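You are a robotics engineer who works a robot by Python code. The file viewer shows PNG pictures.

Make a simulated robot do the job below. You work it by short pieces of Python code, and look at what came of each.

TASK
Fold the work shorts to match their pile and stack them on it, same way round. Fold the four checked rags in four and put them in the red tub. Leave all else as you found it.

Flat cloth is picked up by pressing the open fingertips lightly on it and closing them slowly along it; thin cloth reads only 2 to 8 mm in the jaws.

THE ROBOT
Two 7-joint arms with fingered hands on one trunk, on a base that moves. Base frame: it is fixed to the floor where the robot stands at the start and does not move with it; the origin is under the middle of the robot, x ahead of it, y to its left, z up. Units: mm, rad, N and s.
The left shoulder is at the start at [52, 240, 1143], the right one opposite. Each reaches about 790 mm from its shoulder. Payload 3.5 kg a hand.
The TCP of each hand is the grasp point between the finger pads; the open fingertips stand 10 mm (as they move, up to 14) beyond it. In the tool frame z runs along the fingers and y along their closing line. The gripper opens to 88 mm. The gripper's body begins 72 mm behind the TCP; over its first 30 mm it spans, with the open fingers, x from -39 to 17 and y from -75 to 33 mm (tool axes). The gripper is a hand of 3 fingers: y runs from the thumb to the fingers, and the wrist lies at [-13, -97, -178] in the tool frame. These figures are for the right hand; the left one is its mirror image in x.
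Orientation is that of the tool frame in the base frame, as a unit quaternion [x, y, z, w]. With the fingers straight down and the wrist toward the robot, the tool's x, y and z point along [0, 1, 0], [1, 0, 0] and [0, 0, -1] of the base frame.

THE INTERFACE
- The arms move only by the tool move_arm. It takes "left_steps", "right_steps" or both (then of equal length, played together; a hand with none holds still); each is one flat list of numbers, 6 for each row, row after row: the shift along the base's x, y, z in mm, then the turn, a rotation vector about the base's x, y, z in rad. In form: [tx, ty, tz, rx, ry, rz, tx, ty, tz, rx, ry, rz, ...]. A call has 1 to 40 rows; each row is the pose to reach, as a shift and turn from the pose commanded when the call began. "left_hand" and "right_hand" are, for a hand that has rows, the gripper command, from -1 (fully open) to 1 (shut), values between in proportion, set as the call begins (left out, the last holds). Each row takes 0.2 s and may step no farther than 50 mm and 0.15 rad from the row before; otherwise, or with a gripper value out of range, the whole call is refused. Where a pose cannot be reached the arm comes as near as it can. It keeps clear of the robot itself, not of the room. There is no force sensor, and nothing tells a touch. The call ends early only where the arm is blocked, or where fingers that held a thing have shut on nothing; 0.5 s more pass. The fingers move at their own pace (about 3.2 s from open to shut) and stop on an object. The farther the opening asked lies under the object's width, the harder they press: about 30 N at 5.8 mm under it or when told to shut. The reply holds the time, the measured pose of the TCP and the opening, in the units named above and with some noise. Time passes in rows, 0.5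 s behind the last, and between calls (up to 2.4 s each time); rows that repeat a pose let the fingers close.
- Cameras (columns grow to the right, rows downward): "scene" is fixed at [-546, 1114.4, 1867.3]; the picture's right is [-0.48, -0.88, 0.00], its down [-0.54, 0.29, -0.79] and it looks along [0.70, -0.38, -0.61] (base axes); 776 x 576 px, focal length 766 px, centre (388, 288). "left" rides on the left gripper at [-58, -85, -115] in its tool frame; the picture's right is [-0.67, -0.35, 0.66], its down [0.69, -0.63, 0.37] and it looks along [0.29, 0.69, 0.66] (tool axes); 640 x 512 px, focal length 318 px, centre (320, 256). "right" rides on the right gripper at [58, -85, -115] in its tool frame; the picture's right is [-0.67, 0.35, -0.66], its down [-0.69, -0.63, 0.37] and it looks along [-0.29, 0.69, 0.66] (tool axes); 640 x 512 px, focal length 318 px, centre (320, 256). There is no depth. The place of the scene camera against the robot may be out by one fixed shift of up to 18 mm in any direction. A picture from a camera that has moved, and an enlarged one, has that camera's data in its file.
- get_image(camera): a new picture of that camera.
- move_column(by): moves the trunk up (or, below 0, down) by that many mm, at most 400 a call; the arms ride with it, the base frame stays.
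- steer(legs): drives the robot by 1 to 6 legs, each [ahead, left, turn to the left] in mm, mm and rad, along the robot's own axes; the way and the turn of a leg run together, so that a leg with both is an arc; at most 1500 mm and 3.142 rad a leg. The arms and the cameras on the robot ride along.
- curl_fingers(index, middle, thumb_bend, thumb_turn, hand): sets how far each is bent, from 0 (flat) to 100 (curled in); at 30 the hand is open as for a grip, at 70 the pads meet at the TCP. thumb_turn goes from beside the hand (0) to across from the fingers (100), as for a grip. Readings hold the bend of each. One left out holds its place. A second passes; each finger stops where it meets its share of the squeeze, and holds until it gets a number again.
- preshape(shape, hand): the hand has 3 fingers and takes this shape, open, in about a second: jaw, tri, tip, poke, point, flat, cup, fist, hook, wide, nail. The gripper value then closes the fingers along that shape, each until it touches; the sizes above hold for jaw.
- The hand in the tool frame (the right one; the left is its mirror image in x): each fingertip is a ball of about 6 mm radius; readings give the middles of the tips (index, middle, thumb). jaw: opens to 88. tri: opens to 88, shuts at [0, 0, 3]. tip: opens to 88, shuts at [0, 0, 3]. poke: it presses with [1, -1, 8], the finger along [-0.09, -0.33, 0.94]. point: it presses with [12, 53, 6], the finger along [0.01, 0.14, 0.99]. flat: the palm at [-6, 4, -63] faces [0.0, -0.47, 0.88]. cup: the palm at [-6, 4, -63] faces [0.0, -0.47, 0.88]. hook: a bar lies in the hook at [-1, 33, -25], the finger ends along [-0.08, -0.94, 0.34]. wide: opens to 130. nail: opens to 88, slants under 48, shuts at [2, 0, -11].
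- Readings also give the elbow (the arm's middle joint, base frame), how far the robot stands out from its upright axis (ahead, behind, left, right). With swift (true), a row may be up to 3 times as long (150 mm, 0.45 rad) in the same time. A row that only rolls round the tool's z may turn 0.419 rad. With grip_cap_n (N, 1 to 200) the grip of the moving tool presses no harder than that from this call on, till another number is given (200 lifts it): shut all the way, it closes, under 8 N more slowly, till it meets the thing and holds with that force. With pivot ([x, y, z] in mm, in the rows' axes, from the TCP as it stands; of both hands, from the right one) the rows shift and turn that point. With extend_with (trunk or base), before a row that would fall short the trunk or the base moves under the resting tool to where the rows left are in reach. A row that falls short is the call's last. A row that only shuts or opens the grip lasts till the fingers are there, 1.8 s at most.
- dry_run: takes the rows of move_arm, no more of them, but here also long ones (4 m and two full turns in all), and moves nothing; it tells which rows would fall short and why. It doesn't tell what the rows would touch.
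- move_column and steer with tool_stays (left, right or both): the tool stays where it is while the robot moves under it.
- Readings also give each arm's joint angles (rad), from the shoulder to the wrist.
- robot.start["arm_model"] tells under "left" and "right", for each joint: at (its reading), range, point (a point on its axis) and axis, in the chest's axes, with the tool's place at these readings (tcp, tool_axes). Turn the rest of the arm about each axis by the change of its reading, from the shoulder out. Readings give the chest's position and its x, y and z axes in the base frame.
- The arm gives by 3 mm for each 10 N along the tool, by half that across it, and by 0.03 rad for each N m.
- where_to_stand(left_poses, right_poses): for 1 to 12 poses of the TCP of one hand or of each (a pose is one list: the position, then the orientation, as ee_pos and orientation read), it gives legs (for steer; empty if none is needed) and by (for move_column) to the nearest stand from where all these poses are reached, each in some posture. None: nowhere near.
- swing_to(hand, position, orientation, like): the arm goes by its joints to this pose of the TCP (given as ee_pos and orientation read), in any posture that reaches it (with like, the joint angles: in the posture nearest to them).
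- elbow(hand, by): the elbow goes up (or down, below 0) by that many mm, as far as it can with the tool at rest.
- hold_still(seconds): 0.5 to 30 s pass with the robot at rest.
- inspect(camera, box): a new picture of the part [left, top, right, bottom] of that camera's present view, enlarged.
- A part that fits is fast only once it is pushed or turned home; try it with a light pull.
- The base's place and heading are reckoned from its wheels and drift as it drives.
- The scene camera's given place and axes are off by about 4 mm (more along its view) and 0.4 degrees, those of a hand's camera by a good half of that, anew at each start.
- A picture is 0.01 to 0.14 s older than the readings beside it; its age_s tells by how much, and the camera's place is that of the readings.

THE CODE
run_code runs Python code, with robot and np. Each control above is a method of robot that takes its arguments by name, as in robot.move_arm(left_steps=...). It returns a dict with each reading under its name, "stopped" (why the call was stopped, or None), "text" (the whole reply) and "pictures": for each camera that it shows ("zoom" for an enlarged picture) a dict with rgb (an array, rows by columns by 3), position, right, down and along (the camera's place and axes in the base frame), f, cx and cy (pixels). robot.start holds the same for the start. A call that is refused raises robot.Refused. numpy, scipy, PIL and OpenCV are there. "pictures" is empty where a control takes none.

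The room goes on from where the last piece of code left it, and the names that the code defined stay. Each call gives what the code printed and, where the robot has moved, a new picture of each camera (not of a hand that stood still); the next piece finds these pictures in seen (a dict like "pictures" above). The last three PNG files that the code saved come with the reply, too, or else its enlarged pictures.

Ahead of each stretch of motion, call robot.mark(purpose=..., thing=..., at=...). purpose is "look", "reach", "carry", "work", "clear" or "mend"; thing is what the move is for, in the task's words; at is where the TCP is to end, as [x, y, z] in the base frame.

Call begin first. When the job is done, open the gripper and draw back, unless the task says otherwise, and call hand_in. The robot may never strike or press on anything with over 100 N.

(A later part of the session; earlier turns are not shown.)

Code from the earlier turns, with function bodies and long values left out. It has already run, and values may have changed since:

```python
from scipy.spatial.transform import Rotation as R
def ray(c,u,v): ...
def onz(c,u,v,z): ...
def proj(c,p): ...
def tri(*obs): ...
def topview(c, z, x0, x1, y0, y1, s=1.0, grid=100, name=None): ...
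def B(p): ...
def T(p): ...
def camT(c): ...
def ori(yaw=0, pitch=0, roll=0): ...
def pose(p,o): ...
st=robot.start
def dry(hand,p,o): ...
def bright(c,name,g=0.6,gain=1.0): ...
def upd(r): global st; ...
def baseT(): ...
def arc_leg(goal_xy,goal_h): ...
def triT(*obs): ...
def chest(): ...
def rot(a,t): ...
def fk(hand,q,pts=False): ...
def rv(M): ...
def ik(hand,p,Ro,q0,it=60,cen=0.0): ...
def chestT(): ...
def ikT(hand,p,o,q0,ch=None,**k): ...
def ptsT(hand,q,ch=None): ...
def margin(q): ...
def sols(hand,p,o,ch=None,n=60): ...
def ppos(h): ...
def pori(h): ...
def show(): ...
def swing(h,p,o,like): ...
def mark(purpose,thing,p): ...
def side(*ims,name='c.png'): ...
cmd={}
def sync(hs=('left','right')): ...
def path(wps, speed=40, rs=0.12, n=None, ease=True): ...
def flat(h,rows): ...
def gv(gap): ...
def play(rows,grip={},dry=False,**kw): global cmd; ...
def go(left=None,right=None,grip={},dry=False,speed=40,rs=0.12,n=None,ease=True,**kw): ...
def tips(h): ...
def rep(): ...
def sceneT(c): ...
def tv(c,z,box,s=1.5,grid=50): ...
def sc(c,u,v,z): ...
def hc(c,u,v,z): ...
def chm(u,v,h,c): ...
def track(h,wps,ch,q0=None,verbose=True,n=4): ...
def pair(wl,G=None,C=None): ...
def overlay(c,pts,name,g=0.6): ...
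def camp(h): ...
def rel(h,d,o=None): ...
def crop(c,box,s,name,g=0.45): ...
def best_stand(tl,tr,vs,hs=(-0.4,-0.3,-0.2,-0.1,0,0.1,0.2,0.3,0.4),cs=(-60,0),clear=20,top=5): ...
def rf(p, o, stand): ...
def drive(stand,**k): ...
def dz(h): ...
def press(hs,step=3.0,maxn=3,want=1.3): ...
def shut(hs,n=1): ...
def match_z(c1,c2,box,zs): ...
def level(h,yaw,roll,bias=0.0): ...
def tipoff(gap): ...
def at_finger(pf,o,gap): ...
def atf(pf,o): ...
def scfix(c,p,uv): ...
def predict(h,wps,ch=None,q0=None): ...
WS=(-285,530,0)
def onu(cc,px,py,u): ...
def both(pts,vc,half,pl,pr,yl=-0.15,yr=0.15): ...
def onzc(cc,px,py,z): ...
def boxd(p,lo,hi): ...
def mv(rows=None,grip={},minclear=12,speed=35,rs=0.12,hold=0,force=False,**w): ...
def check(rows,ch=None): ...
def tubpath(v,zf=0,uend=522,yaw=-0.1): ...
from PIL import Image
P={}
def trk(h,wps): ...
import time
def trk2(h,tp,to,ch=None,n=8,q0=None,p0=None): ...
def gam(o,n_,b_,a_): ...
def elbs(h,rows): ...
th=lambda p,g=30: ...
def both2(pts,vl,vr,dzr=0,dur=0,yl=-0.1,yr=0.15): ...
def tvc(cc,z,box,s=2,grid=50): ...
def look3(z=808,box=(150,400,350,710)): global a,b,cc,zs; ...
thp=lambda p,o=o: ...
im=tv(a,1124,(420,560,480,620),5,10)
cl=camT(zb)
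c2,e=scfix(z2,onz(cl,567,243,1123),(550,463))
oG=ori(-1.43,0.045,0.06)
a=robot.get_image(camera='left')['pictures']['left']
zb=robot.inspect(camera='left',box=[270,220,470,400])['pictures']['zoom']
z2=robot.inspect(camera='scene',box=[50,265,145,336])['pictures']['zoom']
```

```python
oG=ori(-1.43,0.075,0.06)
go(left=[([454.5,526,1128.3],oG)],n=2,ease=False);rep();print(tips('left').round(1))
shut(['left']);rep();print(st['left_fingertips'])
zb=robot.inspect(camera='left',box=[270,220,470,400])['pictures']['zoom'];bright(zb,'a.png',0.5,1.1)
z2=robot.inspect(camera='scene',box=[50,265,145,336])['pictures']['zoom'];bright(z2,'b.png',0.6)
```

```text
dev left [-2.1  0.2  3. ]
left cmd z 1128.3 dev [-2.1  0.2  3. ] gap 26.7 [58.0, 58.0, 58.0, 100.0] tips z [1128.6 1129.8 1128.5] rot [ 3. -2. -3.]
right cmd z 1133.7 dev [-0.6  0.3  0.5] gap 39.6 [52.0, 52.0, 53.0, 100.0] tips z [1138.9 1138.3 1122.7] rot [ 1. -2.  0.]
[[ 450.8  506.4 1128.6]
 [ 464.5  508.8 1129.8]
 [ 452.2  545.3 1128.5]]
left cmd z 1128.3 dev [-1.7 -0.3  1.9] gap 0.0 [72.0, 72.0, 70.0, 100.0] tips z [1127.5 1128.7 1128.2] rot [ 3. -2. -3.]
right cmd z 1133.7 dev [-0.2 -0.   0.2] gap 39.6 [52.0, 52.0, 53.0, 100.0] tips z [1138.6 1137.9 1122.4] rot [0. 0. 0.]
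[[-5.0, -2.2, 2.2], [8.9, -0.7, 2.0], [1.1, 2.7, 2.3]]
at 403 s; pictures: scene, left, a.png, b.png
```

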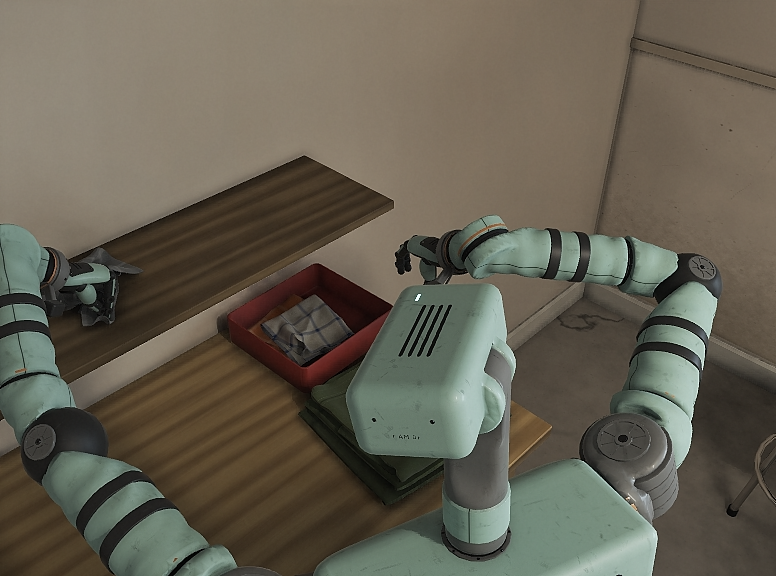

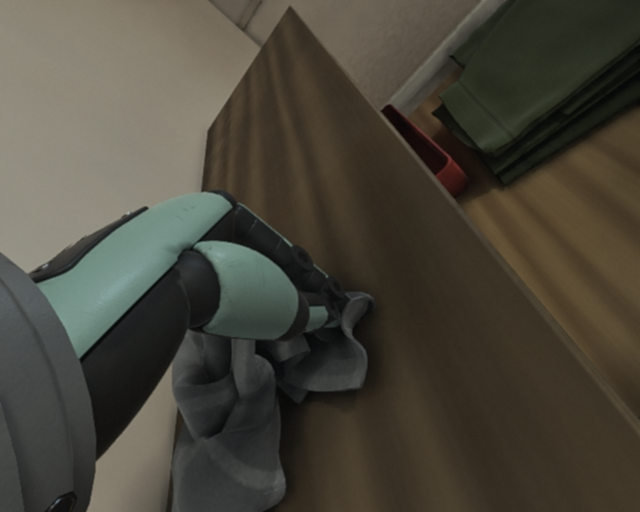

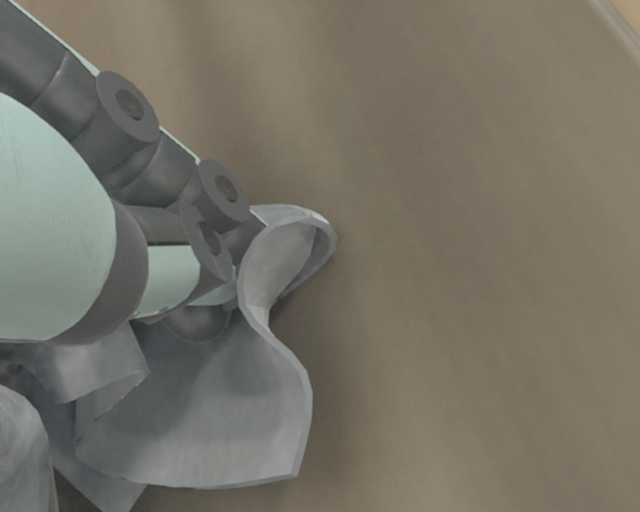

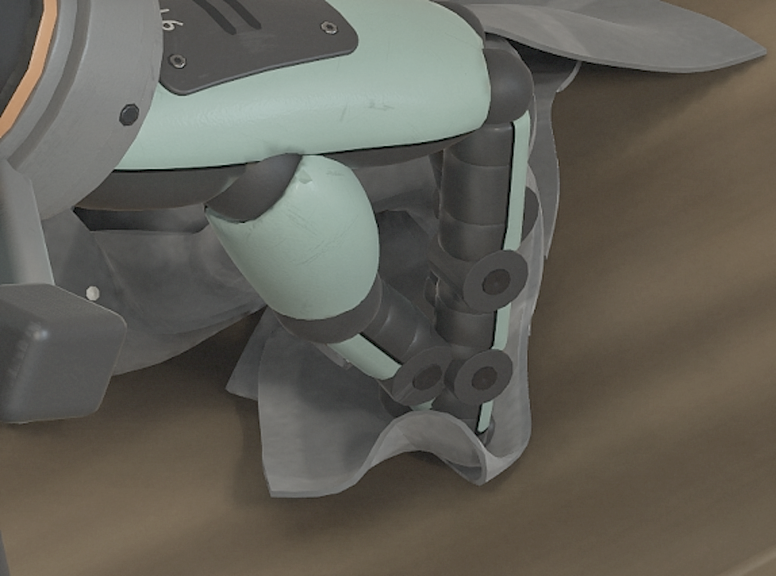

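```python
mark('mend','grey checked rag',[386,497,1128])
ok=mv(left=[([420,508,1128.3],ori(-0.95,0.05,0.03)),([386,497,1128],ori(-0.4,0.03,0))],speed=14,rs=0.1)
rep();print(tips('left').round(1))
a=robot.get_image(camera='left')['pictures']['left']
zb=robot.inspect(camera='left',box=[230,200,490,420])['pictures']['zoom'];bright(zb,'a.png',0.5,1.1)
z2=robot.inspect(camera='scene',box=[60,250,200,355])['pictures']['zoom'];bright(z2,'b.png',0.6)
```

```text
left cmd z 1128.0 dev [-1.5  0.3  2.3] gap 0.0 [72.0, 72.0, 70.0, 100.0] tips z [1128.  1128.4 1130. ] rot [-1. -7. -1.]
right cmd z 1133.7 dev [-0.4  0.1  0.4] gap 39.6 [52.0, 52.0, 53.0, 100.0] tips z [1138.8 1138.1 1122.6] rot [0. 0. 0.]
[[ 380.6  493.5 1128. ]
 [ 388.2  506.3 1128.4]
 [ 388.3  496.7 1130. ]]
at 405 s; pictures: scene, left, a.png, b.png
```

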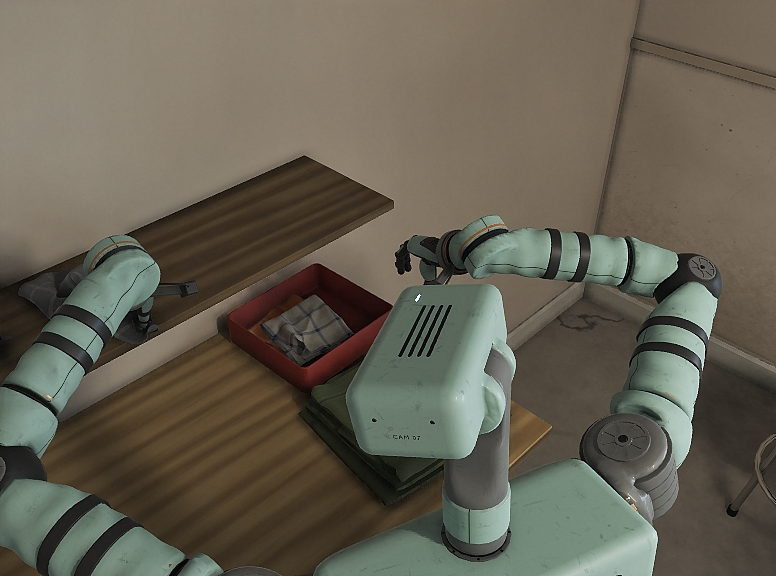

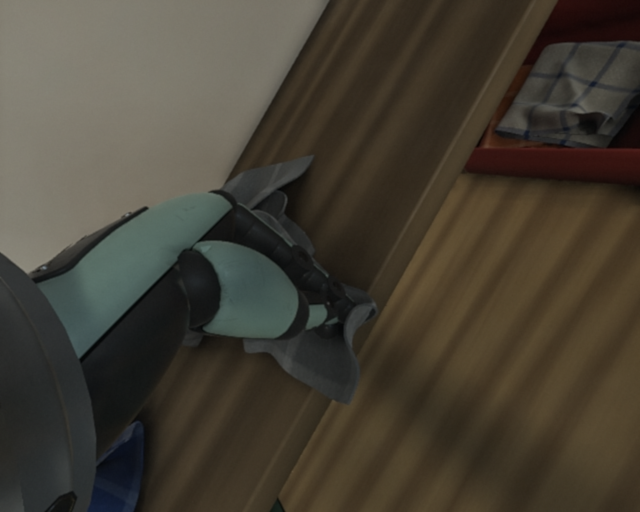

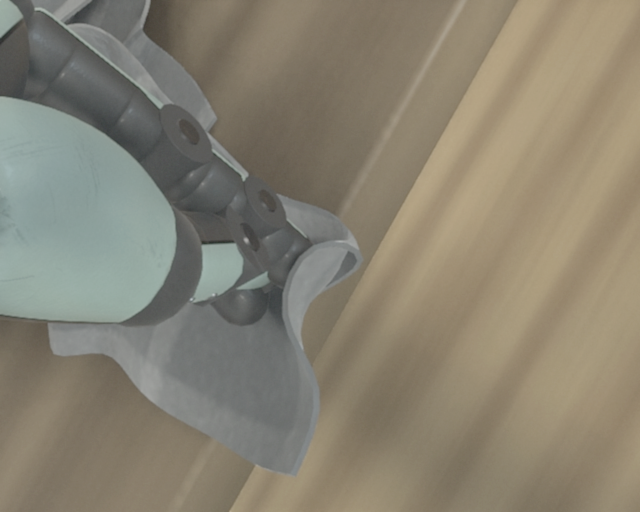

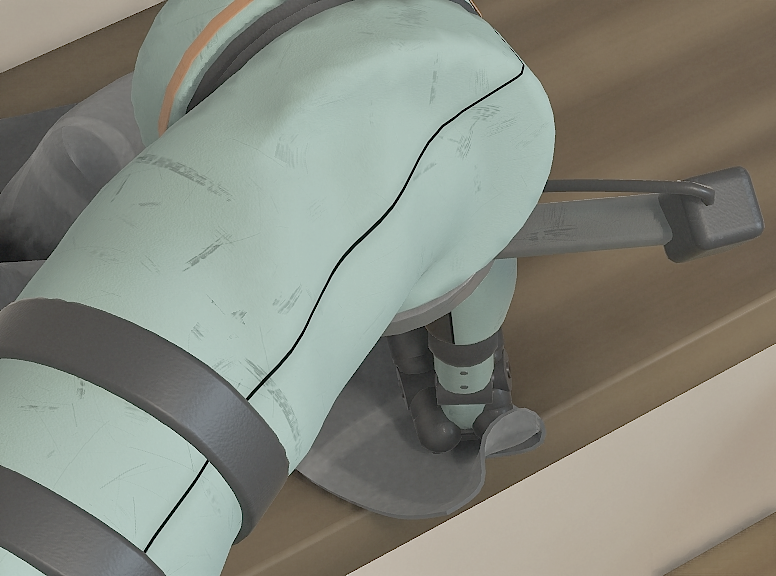

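```python
mark('reach','grey checked rag',[368,515,1122])
oS=ori(-0.3,1.35,0)
rows=path(dict(left=[([384,498,1158],ori(-0.4,0.08,0)),([335,518,1160],ori(-0.35,0.7,0)),([318,530,1128],oS)]),30,0.135)
print(elbs('left',rows['left'])[::3].tolist())
ok=mv(rows,grip={'left':gv(46)})
rep();print(tips('left').round(1),T(st['left_elbow']),st['left_joint angles'])
a=robot.get_image(camera='left')['pictures']['left']
zb=robot.inspect(camera='left',box=[230,180,490,400])['pictures']['zoom'];bright(zb,'a.png',0.5,1.1)
z2=robot.inspect(camera='scene',box=[40,255,200,375])['pictures']['zoom'];bright(z2,'b.png',0.6)
```

```text
[[159.0, 789.0, 1230.0], [136.0, 844.0, 1223.0], [116.0, 881.0, 1201.0], [115.0, 888.0, 1149.0]]
left cmd z 1128.0 dev [0.1 0.1 0.9] gap 45.6 [49.0, 49.0, 49.0, 100.0] tips z [1155.1 1156.5 1098.5] rot [-1. -4. -0.]
right cmd z 1133.7 dev [0.1 0.4 0. ] gap 39.6 [52.0, 52.0, 53.0, 100.0] tips z [1138.4 1137.8 1122.2] rot [-2. -1. -0.]
[[ 325.9  522.2 1155.1]
 [ 329.1  536.3 1156.5]
 [ 314.8  530.6 1098.5]] [ 116.15  884.15 1117.  ] [1.033, 1.292, -1.093, 2.321, -0.202, -1.667, 2.299]
at 409 s; pictures: scene, left, a.png, b.png
```

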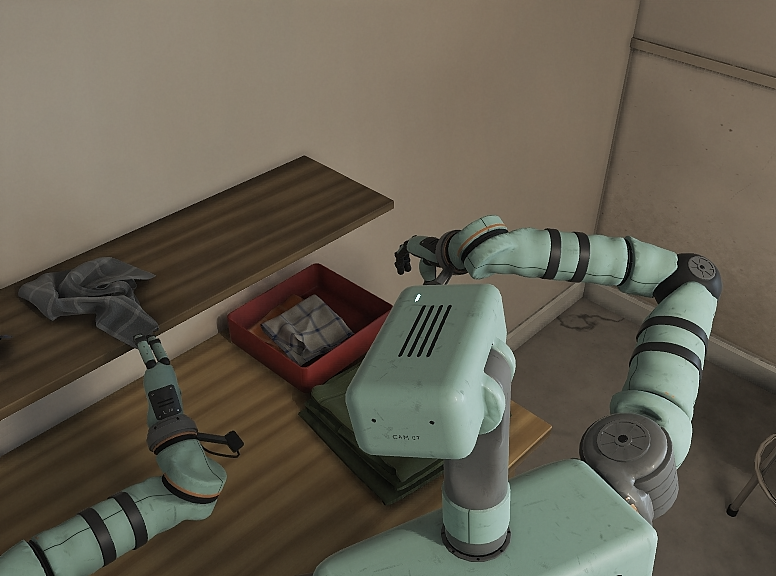

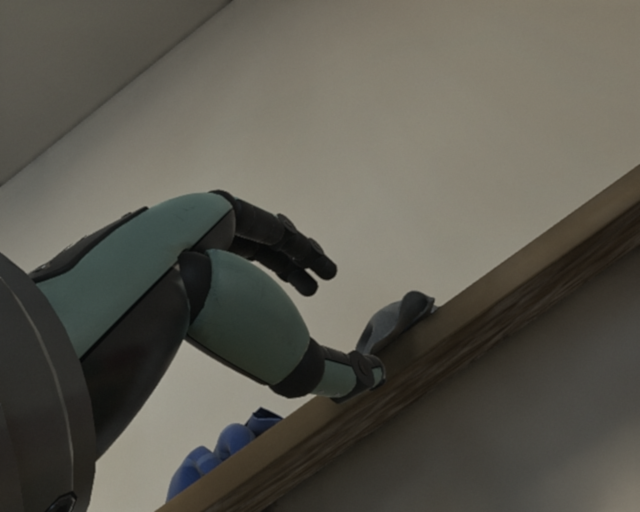

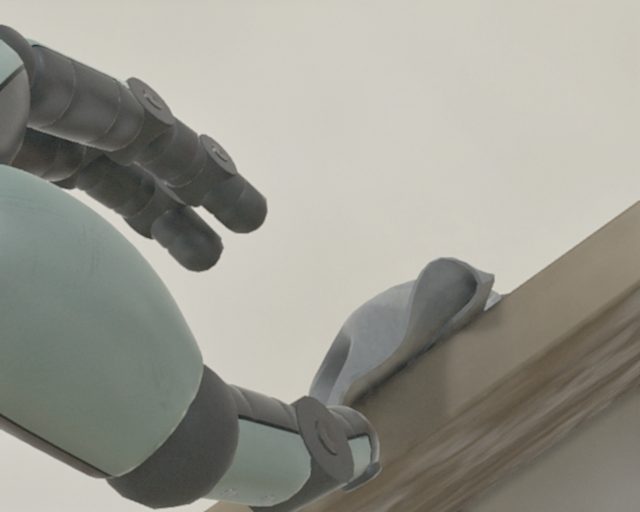

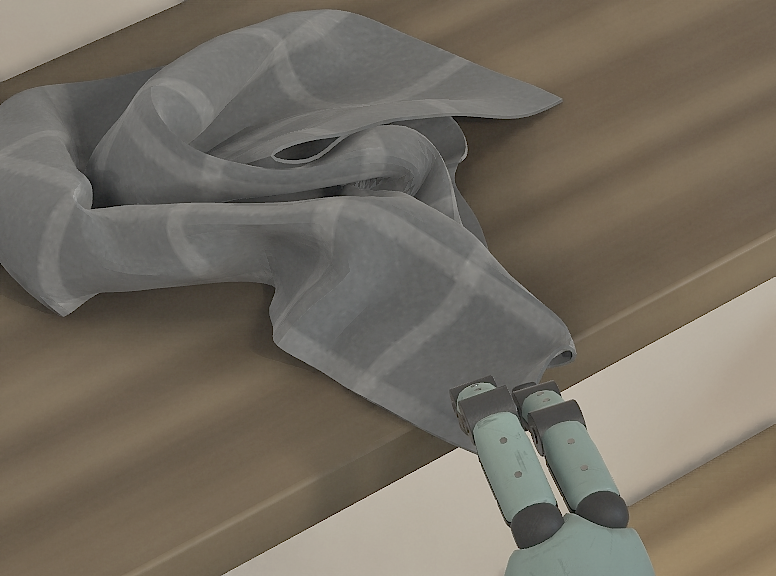

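```python
c2,e=scfix(z2,tips('left')[1],(477,402));print(e)
c2=sceneT(z2);c2['position']=c2['position']+[-0.5,-16,7]
im=tvc(c2,1122,(330,560,420,620),4,20);Image.fromarray((255*(np.array(im)/255.)**0.6).astype('u1')).save('a.png')
cl=camT(zb)
print(tri((c2,575,355),(cl,494,276)),tri((c2,555,352),(cl,430,262)))
print([onu(a,*p,380) if False else None for p in[]])
```

```text
[-0.71 -8.44  2.99]
(array([ 371.2,  478.8, 1122.5]), [0.5, 0.5]) (array([ 364.2,  488.9, 1133.4]), [1.6, 1.6])
[]
at 409 s; pictures: a.png
```

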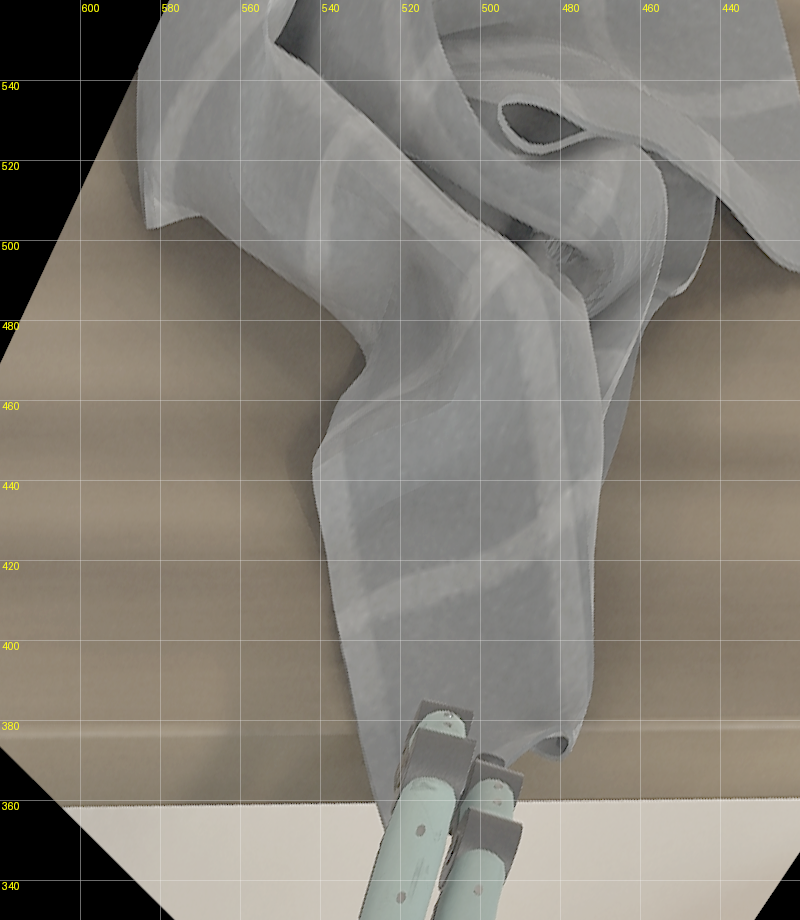

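```python
print([hc(zb,*p,1120.3) for p in[(520,285),(600,229),(635,204)]],[hc(zb,*p,1101) for p in[(635,283),(500,380)]])
oS=ori(-0.45,1.35,0)
ok=mv(left=[([345,523,1126],oS),([363,514,1127],oS)],grip={'left':gv(34)},speed=14)
rep();print(tips('left').round(1))
a=robot.get_image(camera='left')['pictures']['left']
zb=robot.inspect(camera='left',box=[270,230,450,380])['pictures']['zoom'];bright(zb,'a.png',0.5,1.1)
z2=robot.inspect(camera='scene',box=[85,295,185,370])['pictures']['zoom'];bright(z2,'b.png',0.6)
```

```text
[array([ 386.1,  473. , 1120.3]), array([ 386.9,  446.5, 1120.3]), array([ 386.8,  435. , 1120.3])] [array([ 367.8,  455.9, 1101. ]), array([ 369.8,  495. , 1101. ])]
left cmd z 1127.0 dev [ 0.5 -0.3  1.1] gap 34.2 [55.0, 55.0, 53.0, 100.0] tips z [1149.9 1149.7 1105. ] rot [ 0. -1. -2.]
right cmd z 1133.7 dev [0.1 0.4 0. ] gap 39.6 [52.0, 52.0, 53.0, 100.0] tips z [1138.4 1137.8 1122.2] rot [-2. -1. -0.]
[[ 368.4  506.3 1149.9]
 [ 374.7  518.6 1149.7]
 [ 361.5  515.3 1105. ]]
at 410 s; pictures: scene, left, a.png, b.png
```

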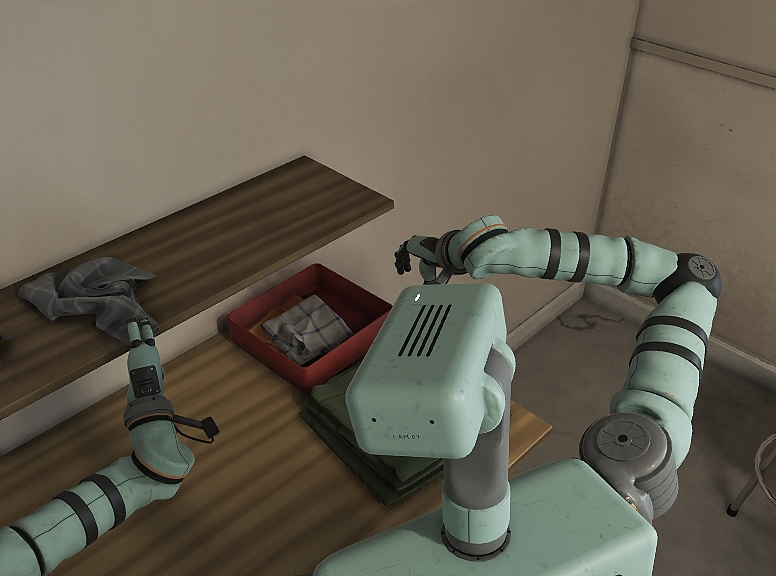

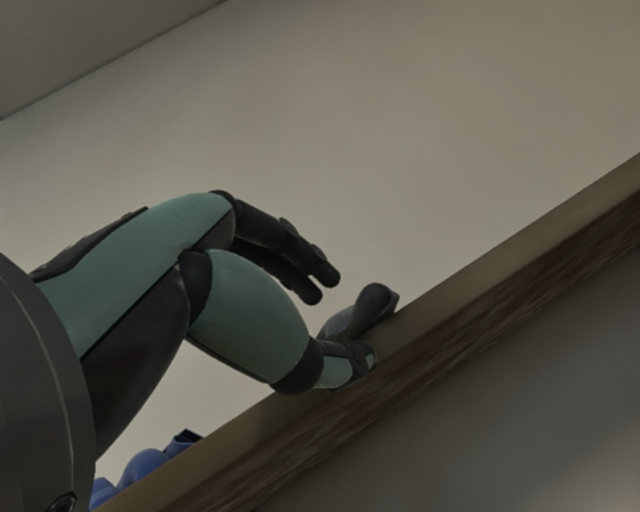

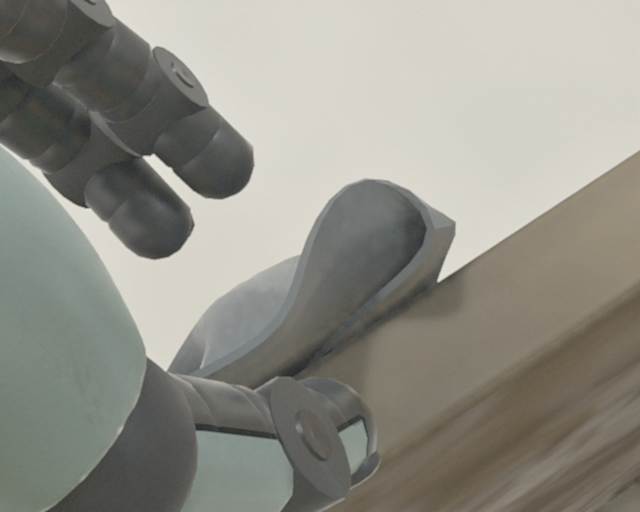

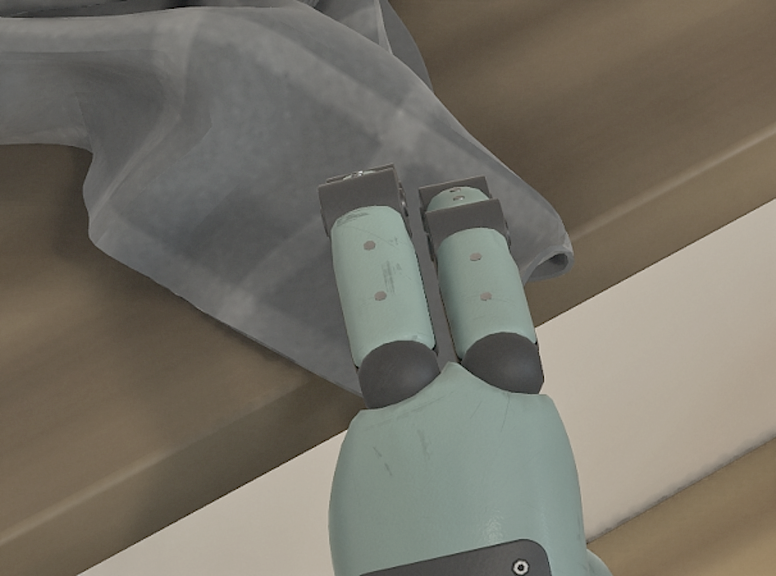

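```python
for p in[(290,310),(240,352),(200,369),(172,374),(310,360),(360,318)]:print(p,hc(zb,*p,1120),hc(zb,*p,1123),hc(zb,*p,1126))
c2=sceneT(z2);c2['position']=c2['position']+[-0.5,-16,7]
print(tri((c2,572,258),(camT(zb),455,226)))
print([onz(c2,*p,1121).round(1) for p in[(360,396),(290,357),(200,310)]])
```

```text
(290, 310) [ 358.5  508.  1120. ] [ 366.9  507.4 1123. ] [ 375.2  506.8 1126. ]
(240, 352) [ 361.7  516.5 1120. ] [ 370.3  516.4 1123. ] [ 378.8  516.3 1126. ]
(200, 369) [ 358.9  522.1 1120. ] [ 367.3  522.4 1123. ] [ 375.6  522.7 1126. ]
(172, 374) [ 354.9  525.4 1120. ] [ 363.   525.9 1123. ] [ 371.1  526.3 1126. ]
(310, 360) [ 381.4  508.1 1120. ] [ 391.1  507.5 1123. ] [ 400.8  506.9 1126. ]
(360, 318) [ 377.5  498.7 1120. ] [ 387.   497.5 1123. ] [ 396.5  496.4 1126. ]
(array([ 372.3,  478.9, 1122.4]), [1.2, 1.2])
[array([ 366.8,  527.4, 1121. ]), array([ 386.4,  531.2, 1121. ]), array([ 411.1,  536.6, 1121. ])]
at 410 s; pictures: none, as the robot has not moved
```

```python
ok=mv(left=[([368,517,1131],oS),([369.5,517,1144],oS),([378.5,515.5,1144.5],oS)],grip={'left':gv(18)},speed=7)
rep();print(tips('left').round(1))
zb=robot.inspect(camera='left',box=[270,230,450,380])['pictures']['zoom'];bright(zb,'a.png',0.5,1.1)
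z2=robot.inspect(camera='scene',box=[85,285,185,360])['pictures']['zoom'];bright(z2,'b.png',0.6)
```

```text
left cmd z 1144.5 dev [-0.5  0.2  1.1] gap 16.5 [62.0, 62.0, 63.0, 100.0] tips z [1159.7 1159.4 1129.8] rot [-1. -3. -1.]
right cmd z 1133.7 dev [0.1 0.5 0. ] gap 39.6 [52.0, 52.0, 53.0, 100.0] tips z [1138.4 1137.8 1122.2] rot [-2. -1. -0.]
[[ 382.1  508.7 1159.7]
 [ 387.4  521.2 1159.4]
 [ 377.6  515.1 1129.8]]
at 412 s; pictures: scene, left, a.png, b.png
```

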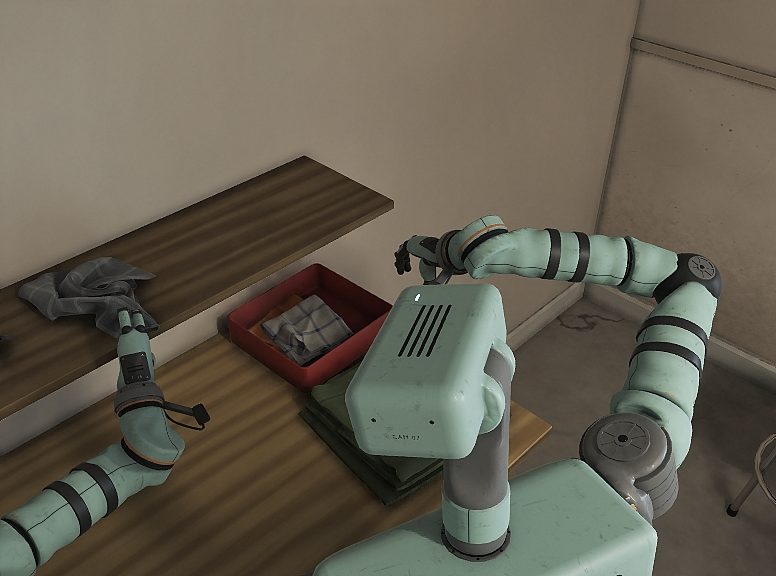

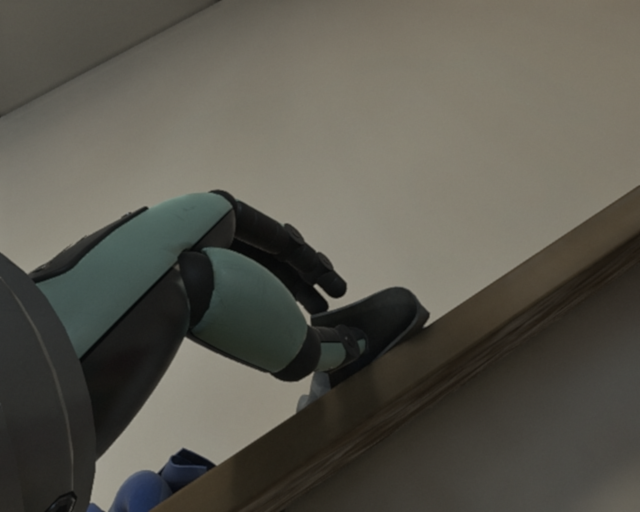

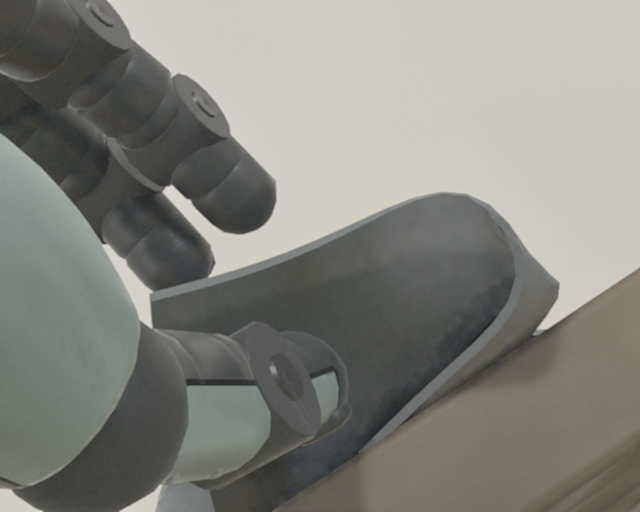

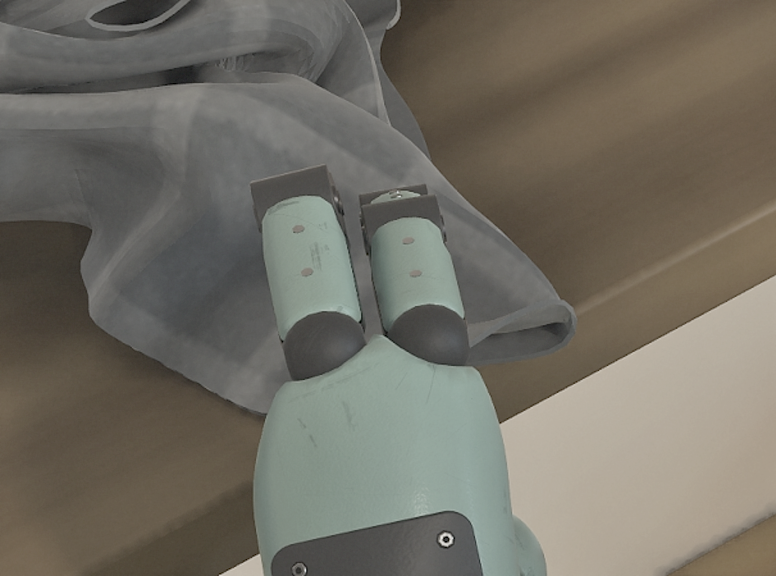

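```python
for p in[(152,295),(260,265),(350,228)]:print(p,hc(zb,*p,1136),hc(zb,*p,1139),hc(zb,*p,1142))
go(left=[([380,515,1142.5],oS)],grip={'left':1},n=1,ease=False)
shut(['left']);rep();print(st['left_fingertips'])
zb=robot.inspect(camera='left',box=[270,230,450,380])['pictures']['zoom'];bright(zb,'a.png',0.5,1.1)
```

```text
(152, 295) [ 343.3  523.4 1136. ] [ 350.   523.6 1139. ] [ 356.7  523.9 1142. ]
(260, 265) [ 352.4  511.3 1136. ] [ 359.6  510.8 1139. ] [ 366.8  510.3 1142. ]
(350, 228) [ 357.7  499.4 1136. ] [ 365.2  498.1 1139. ] [ 372.8  496.9 1142. ]
left cmd z 1142.5 dev [-0.1 -0.4  0.6] gap 0.0 [71.0, 72.0, 70.0, 100.0] tips z [1143.1 1140.7 1138.5] rot [ 0. -1. -2.]
right cmd z 1133.7 dev [0.2 0.4 0. ] gap 39.6 [52.0, 52.0, 53.0, 100.0] tips z [1138.4 1137.8 1122.2] rot [-2. -1. -0.]
[[-5.3, 0.6, 2.5], [9.6, -1.9, 2.5], [2.3, -4.1, 2.8]]
at 414 s; pictures: scene, left, a.png
```

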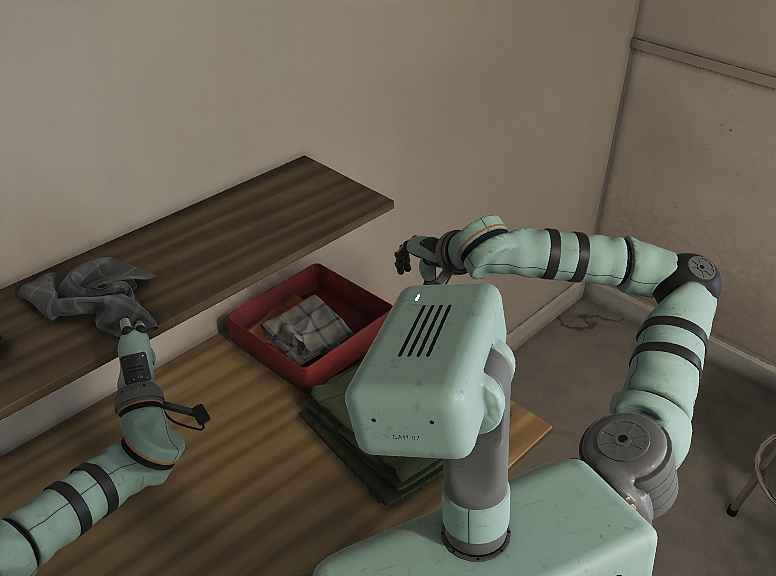

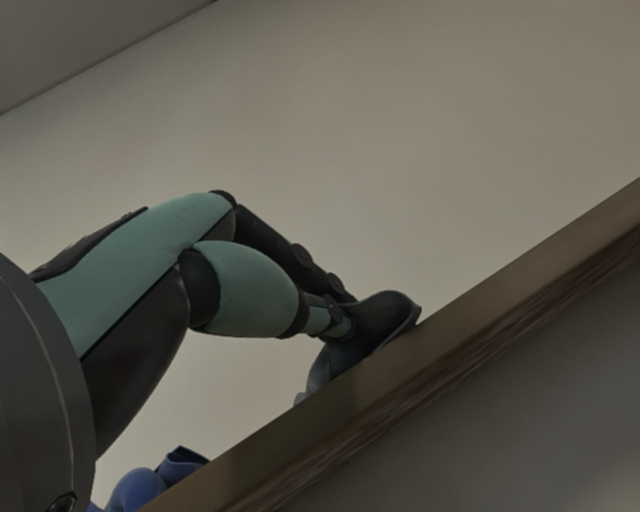

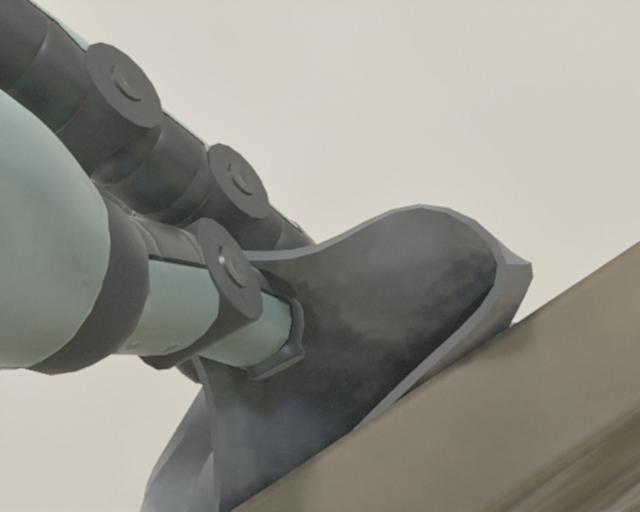

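```python
mark('carry','grey checked rag',[275,570,1315])
tgt=rf([275,570,1315],ori(0.1,0.3),WS);print(tgt[0])
ok=mv(left=[([372,505,1200],ori(-0.42,1.1)),([335,445,1290],ori(-0.35,0.6)),tgt],speed=30)
print(st['left_fingertips'])
if ok:
    r=drive(WS);print(baseT(),r.get('stopped'))
rep();print(ppos('left'),ppos('right'),st['left_fingertips'])
zs=robot.inspect(camera='scene',box=[30,260,290,455])['pictures']['zoom'];bright(zs,'a.png',0.6)
```

```text
[ 268.55  354.57 1315.  ]
[[-5.6, 1.9, 3.0], [9.6, 0.4, 5.5], [3.0, -2.3, 3.3]]
(array([-286.6,  525.5]), 0.001) None
left cmd z 1316.0 dev [0. 0. 0.] gap 0.0 [70.0, 71.0, 70.0, 100.0] tips z [1313.7 1310.9 1313. ] rot [0. 0. 0.]
right cmd z 1133.8 dev [0. 0. 0.] gap 39.6 [52.0, 52.0, 53.0, 100.0] tips z [1138.5 1137.8 1122.3] rot [0. 0. 0.]
[ 273.91  568.52 1316.  ] [ 254.07  334.09 1133.8 ] [[-5.6, 1.9, 3.0], [9.6, 0.4, 5.5], [3.0, -1.4, 2.7]]
at 421 s; pictures: scene, right, left, a.png
```

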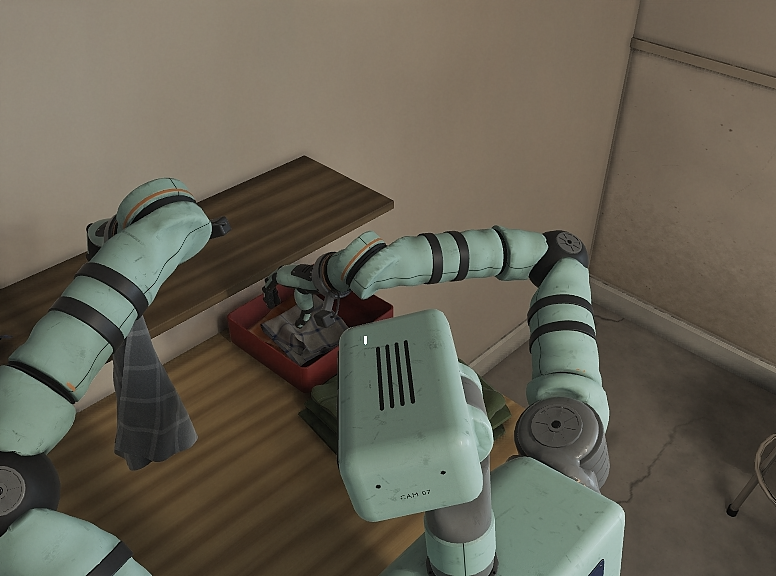

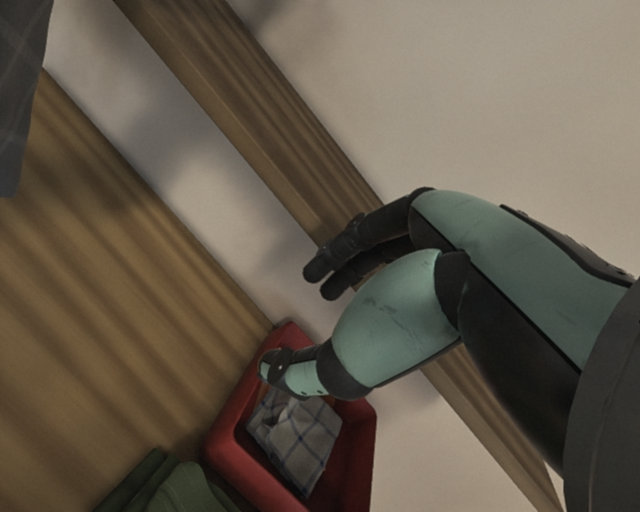

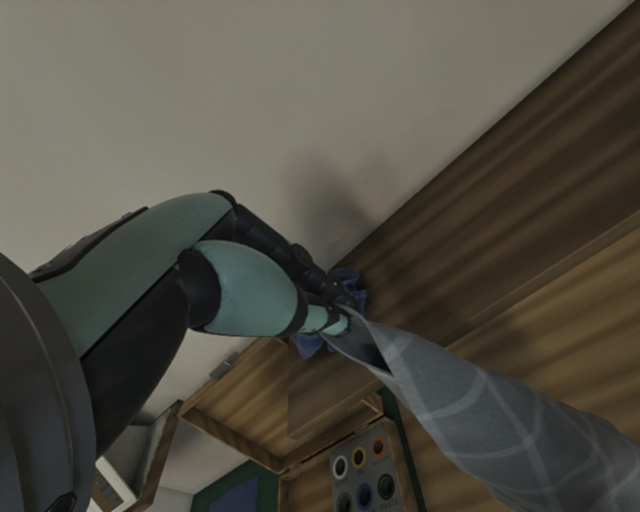

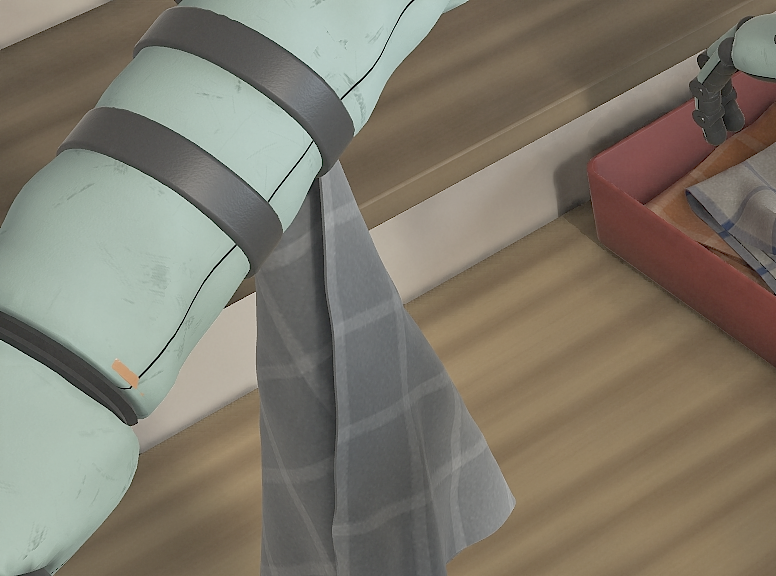

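```python
zs=robot.inspect(camera='scene',box=[40,310,270,485])['pictures']['zoom'];bright(zs,'a.png',0.55)
zl=robot.inspect(camera='left',box=[310,260,640,512])['pictures']['zoom'];bright(zl,'b.png',0.55)
zr=robot.inspect(camera='right',box=[0,0,260,210])['pictures']['zoom'];bright(zr,'c.png',0.55)
```

```text
at 426 s; pictures: a.png, b.png, c.png
```

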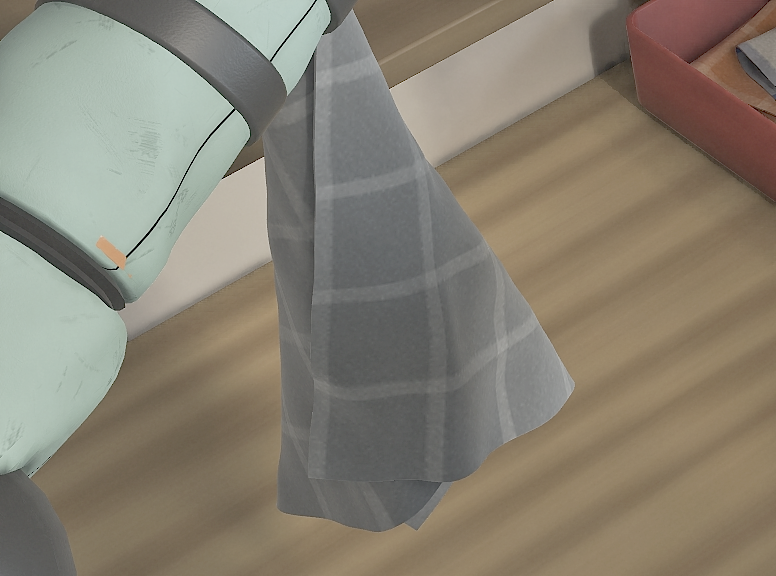

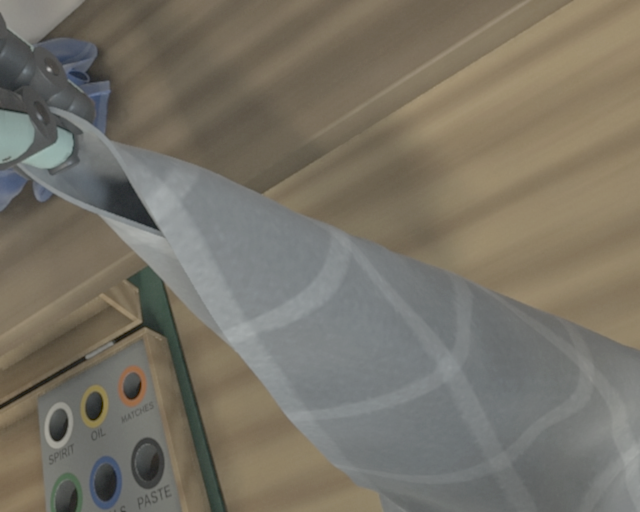

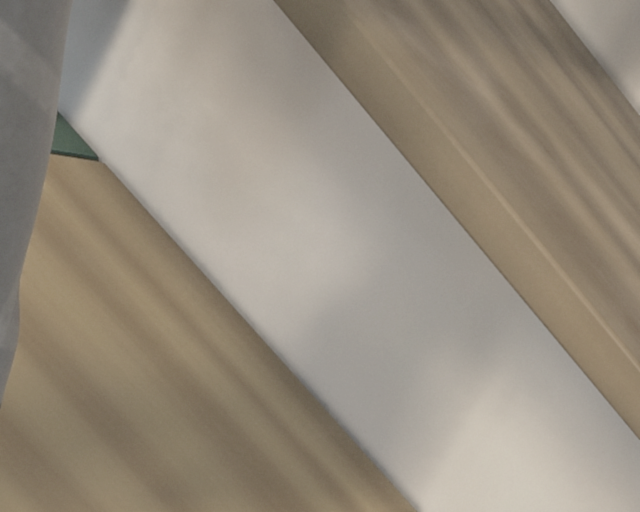

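```python
cc=sceneT(zs);cc['position']=cc['position']+[1,-9,6];cl=camT(zl)
for k,(a_,b_) in {'e2':((322,80),(238,333)),'e3':((322,193),(300,413)),'e4':((320,296),(350,470)),'m3':((421,168),(452,368)),'m4':((431,280),(503,462)),'n4':((492,255),(592,378))}.items():
    P[k],er=tri((cc,*a_),(cl,*b_));print(k,P[k],er)
z4=P['e4'][2]
for dz_ in(-8,0,8):print('e5',onz(cc,313,391,z4-48+dz_).round(1),'E',onz(cc,309,477,z4-93+dz_).round(1),'m5',onz(cc,437,385,P['m4'][2]-48+dz_).round(1),'m6',onz(cc,435,480,P['m4'][2]-93+dz_).round(1))
```

```text
e2 [ 248.5  572.  1241.8] [1.4, 1.4]
e3 [ 245.3  584.8 1193.2] [1.3, 1.3]
e4 [ 243.5  596.7 1145.6] [0.5, 0.5]
m3 [ 246.2  542.8 1177.7] [0.8, 0.8]
m4 [ 235.5  554.6 1130.1] [1.0, 1.0]
n4 [ 253.   519.3 1107.2] [1.8, 1.8]
e5 [ 253.2  606.3 1089.6] E [ 254.3  617.8 1044.6] m5 [ 234.2  562.6 1074.1] m6 [ 228.9  575.9 1029.1]
e5 [ 245.6  608.9 1097.6] E [ 247.1  620.1 1052.6] m5 [ 226.9  565.5 1082.1] m6 [ 222.1  578.6 1037.1]
e5 [ 238.   611.4 1105.6] E [ 239.9  622.4 1060.6] m5 [ 219.7  568.5 1090.1] m6 [ 215.2  581.2 1045.1]
at 426 s; pictures: none, as the robot has not moved
```

```python
pL0=ppos('left');oL0=cmd['left'][1];G0=np.array([238,604,1066.]);n0=np.array([-0.86,0.5,0.1]);n0/=np.linalg.norm(n0);b0=np.array([-0.5,-0.86,-0.2]);b0-=n0*(n0@b0);b0/=np.linalg.norm(b0);a0=np.cross(n0,b0);a0*=np.sign(a0[2]);print(a0)
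res=[];t0=time.time()
for c in(0,60,120):
  ch=chm(-286,525,0,c)
  for pL in([290,560,1315],[320,560,1280],[290,620,1315],[320,620,1280],[320,680,1280],[290,500,1315],[320,620,1340],[320,560,1340]):
    best=None
    for psi in(1.7,1.55,1.4,1.25,1.1,0.95):
        w,m,q,el=trk2('left',pL,R.from_rotvec([0,0,psi])*oL0,ch)
        if w<1 and m>0.1:best=psi;break
    if best is None:continue
    psi=best;Rz=R.from_rotvec([0,0,psi]);G=np.array(pL)+Rz.apply(G0-pL0);n_=Rz.apply(n0);b_=Rz.apply(b0);a_=Rz.apply(a0)
    loc=[]
    for yl in(-1.4,-1.6,-1.8,-2.0,-2.2):
      for rl in(0.7,0.95,1.2,1.45):
        for pl in(0.1,0.3,0.5,0.7):
            o=ori(yl,pl,rl);a1,g=gam(o,n_,b_,a_)
            if a1>1.0 or g<-0.6:continue
            w,m,q,el=trk2('right',G,o,ch,n=6)
            if w<1 and m>0.08 and (el[2]>925 or el[0]<-110):loc.append((round(float(a1+0.3*abs(g)-0.5*m),2),round(float(a1),2),round(float(g),2),c,pL,psi,(yl,pl,rl),m,el,q))
    loc.sort(key=lambda x:x[0]);res+=loc[:1]
res.sort(key=lambda x:x[0])
for r_ in res[:14]:print(r_)
print(time.time()-t0)
```

```text
[-0.01 -0.22  0.98]
9.771191120147705
at 426 s; pictures: none, as the robot has not moved
```

```python
for c in(0,100,200):
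  ch=chm(-286,525,0,c)
  for pL in([290,560,1315],[320,620,1280],[320,500,1280],[250,560,1230]):
    print(c,pL,[(psi,)+trk2('left',pL,R.from_rotvec([0,0,psi])*oL0,ch)[:2] for psi in(0.8,1.1,1.4,1.7,2.0)])
for c in(0,100):
  ch=chm(-286,525,0,c)
  for G in([270,520,1066],[290,600,1066],[290,440,1066]):
    print(c,G,[(yl,pl,rl)+trk2('right',G,ori(yl,pl,rl),ch)[:2] for yl,pl,rl in((-1.5,.5,1.4),(-1.8,.5,1.4),(-2.1,.5,1.4),(-1.8,.3,1.),(-2.1,.3,1.))])
print(st['right_joint angles'],st['left_joint angles'])
```

```text
0 [290, 560, 1315] [(0.8, 0.0, 0.44), (1.1, 94.2, 0.0), (1.4, 434.3, 0.0), (1.7, 263.3, 0.0), (2.0, 506.3, 0.0)]
0 [320, 620, 1280] [(0.8, 0.0, 0.58), (1.1, 7.1, 0.22), (1.4, 150.4, 0.0), (1.7, 444.0, 0.0), (2.0, 401.9, 0.0)]
0 [320, 500, 1280] [(0.8, 64.4, 0.0), (1.1, 186.9, 0.02), (1.4, 316.5, 0.0), (1.7, 389.4, 0.0), (2.0, 523.6, 0.0)]
0 [250, 560, 1230] [(0.8, 0.0, 0.34), (1.1, 4.0, 0.0), (1.4, 295.5, 0.0), (1.7, 315.8, 0.0), (2.0, 467.2, 0.0)]
100 [290, 560, 1315] [(0.8, 0.0, 0.52), (1.1, 22.7, 0.07), (1.4, 158.8, 0.0), (1.7, 294.0, 0.0), (2.0, 437.0, 0.0)]
100 [320, 620, 1280] [(0.8, 0.0, 0.55), (1.1, 0.1, 0.34), (1.4, 117.0, 0.04), (1.7, 222.5, 0.0), (2.0, 364.4, 0.0)]
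100 [320, 500, 1280] [(0.8, 32.3, 0.0), (1.1, 156.5, 0.28), (1.4, 285.5, 0.14), (1.7, 416.2, 0.0), (2.0, 549.8, 0.0)]
100 [250, 560, 1230] [(0.8, 0.0, 0.26), (1.1, 0.0, 0.13), (1.4, 81.7, 0.0), (1.7, 283.6, 0.0), (2.0, 421.2, 0.0)]
200 [290, 560, 1315] [(0.8, 0.0, 0.37), (1.1, 0.1, 0.32), (1.4, 115.9, 0.0), (1.7, 234.2, 0.0), (2.0, 415.4, 0.0)]
200 [320, 620, 1280] [(0.8, 0.0, 0.42), (1.1, 0.0, 0.34), (1.4, 87.6, 0.03), (1.7, 223.2, 0.0), (2.0, 376.2, 0.0)]
200 [320, 500, 1280] [(0.8, 20.6, 0.33), (1.1, 122.0, 0.28), (1.4, 231.7, 0.06), (1.7, 366.5, 0.0), (2.0, 480.6, 0.0)]
200 [250, 560, 1230] [(0.8, 0.0, 0.13), (1.1, 0.1, 0.04), (1.4, 34.9, 0.0), (1.7, 270.0, 0.0), (2.0, 421.7, 0.0)]
0 [270, 520, 1066] [(-1.5, 0.5, 1.4, 0.2, 0.21), (-1.8, 0.5, 1.4, 0.2, 0.04), (-2.1, 0.5, 1.4, 188.8, 0.0), (-1.8, 0.3, 1.0, 304.0, 0.0), (-2.1, 0.3, 1.0, 370.9, 0.0)]
0 [290, 600, 1066] [(-1.5, 0.5, 1.4, 0.2, 0.02), (-1.8, 0.5, 1.4, 194.3, 0.0), (-2.1, 0.5, 1.4, 339.9, 0.0), (-1.8, 0.3, 1.0, 267.1, 0.0), (-2.1, 0.3, 1.0, 466.8, 0.0)]
0 [290, 440, 1066] [(-1.5, 0.5, 1.4, 0.2, 0.29), (-1.8, 0.5, 1.4, 0.2, 0.17), (-2.1, 0.5, 1.4, 5.8, 0.0), (-1.8, 0.3, 1.0, 373.7, 0.0), (-2.1, 0.3, 1.0, 453.9, 0.0)]
100 [270, 520, 1066] [(-1.5, 0.5, 1.4, 3.0, 0.0), (-1.8, 0.5, 1.4, 143.7, 0.0), (-2.1, 0.5, 1.4, 362.7, 0.0), (-1.8, 0.3, 1.0, 169.4, 0.0), (-2.1, 0.3, 1.0, 309.2, 0.0)]
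100 [290, 600, 1066] [(-1.5, 0.5, 1.4, 143.8, 0.0), (-1.8, 0.5, 1.4, 382.2, 0.0), (-2.1, 0.5, 1.4, 457.7, 0.0), (-1.8, 0.3, 1.0, 299.1, 0.0), (-2.1, 0.3, 1.0, 409.8, 0.0)]
100 [290, 440, 1066] [(-1.5, 0.5, 1.4, 0.2, 0.06), (-1.8, 0.5, 1.4, 27.1, 0.0), (-2.1, 0.5, 1.4, 197.4, 0.0), (-1.8, 0.3, 1.0, 0.2, 0.0), (-2.1, 0.3, 1.0, 190.6, 0.0)]
[1.585, 1.37, -1.021, 2.107, 1.485, -1.41, 1.482] [2.267, 0.791, -1.251, 1.426, 1.892, -1.953, 1.833]
at 426 s; pictures: none, as the robot has not moved
```

```python
res=[];ch=None
for pL in([150,560,1270],[150,500,1270],[120,560,1300],[170,600,1250],[120,620,1290]):
    for psi in(-2.5,-2.3,-2.1,-1.9):
        w,mL,q,el=trk2('left',pL,R.from_rotvec([0,0,psi])*oL0,ch,n=12)
        if w>1 or mL<0.1:continue
        Rz=R.from_rotvec([0,0,psi]);G=np.array(pL)+Rz.apply(G0-pL0);n_=Rz.apply(n0);b_=Rz.apply(b0);a_=Rz.apply(a0);loc=[]
        for yl in(0,0.2,0.4,0.6,0.8):
          for rl in(0.9,1.15,1.4):
            for pl in(-0.2,0,0.25):
                o=ori(yl,pl,rl);a1,g=gam(o,n_,b_,a_)
                if a1>0.5:continue
                w,m,q2,el2=trk2('right',G,o,ch,n=6)
                if w<1 and m>0.15 and (el2[2]>925 or el2[0]<-110):loc.append((round(float(a1+0.5*abs(g)-0.4*min(m,mL,0.6)),2),round(float(a1),2),round(float(g),2),pL,psi,mL,(yl,pl,rl),m,el2,G.round()))
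        loc.sort(key=lambda x:x[0]);res+=loc[:1]
res.sort(key=lambda x:x[0])
for r_ in res[:14]:print(r_)
```

```text
(0.05, 0.13, 0.03, [150, 500, 1270], -1.9, 0.25, (0.8, 0, 1.4), 0.3, array([ 17., 176., 990.]), array([ 195.,  523., 1020.]))
(0.1, 0.13, 0.03, [150, 560, 1270], -1.9, 0.12, (0.8, 0, 1.4), 0.37, array([ 34., 211., 995.]), array([ 195.,  583., 1020.]))
at 426 s; pictures: none, as the robot has not moved
```

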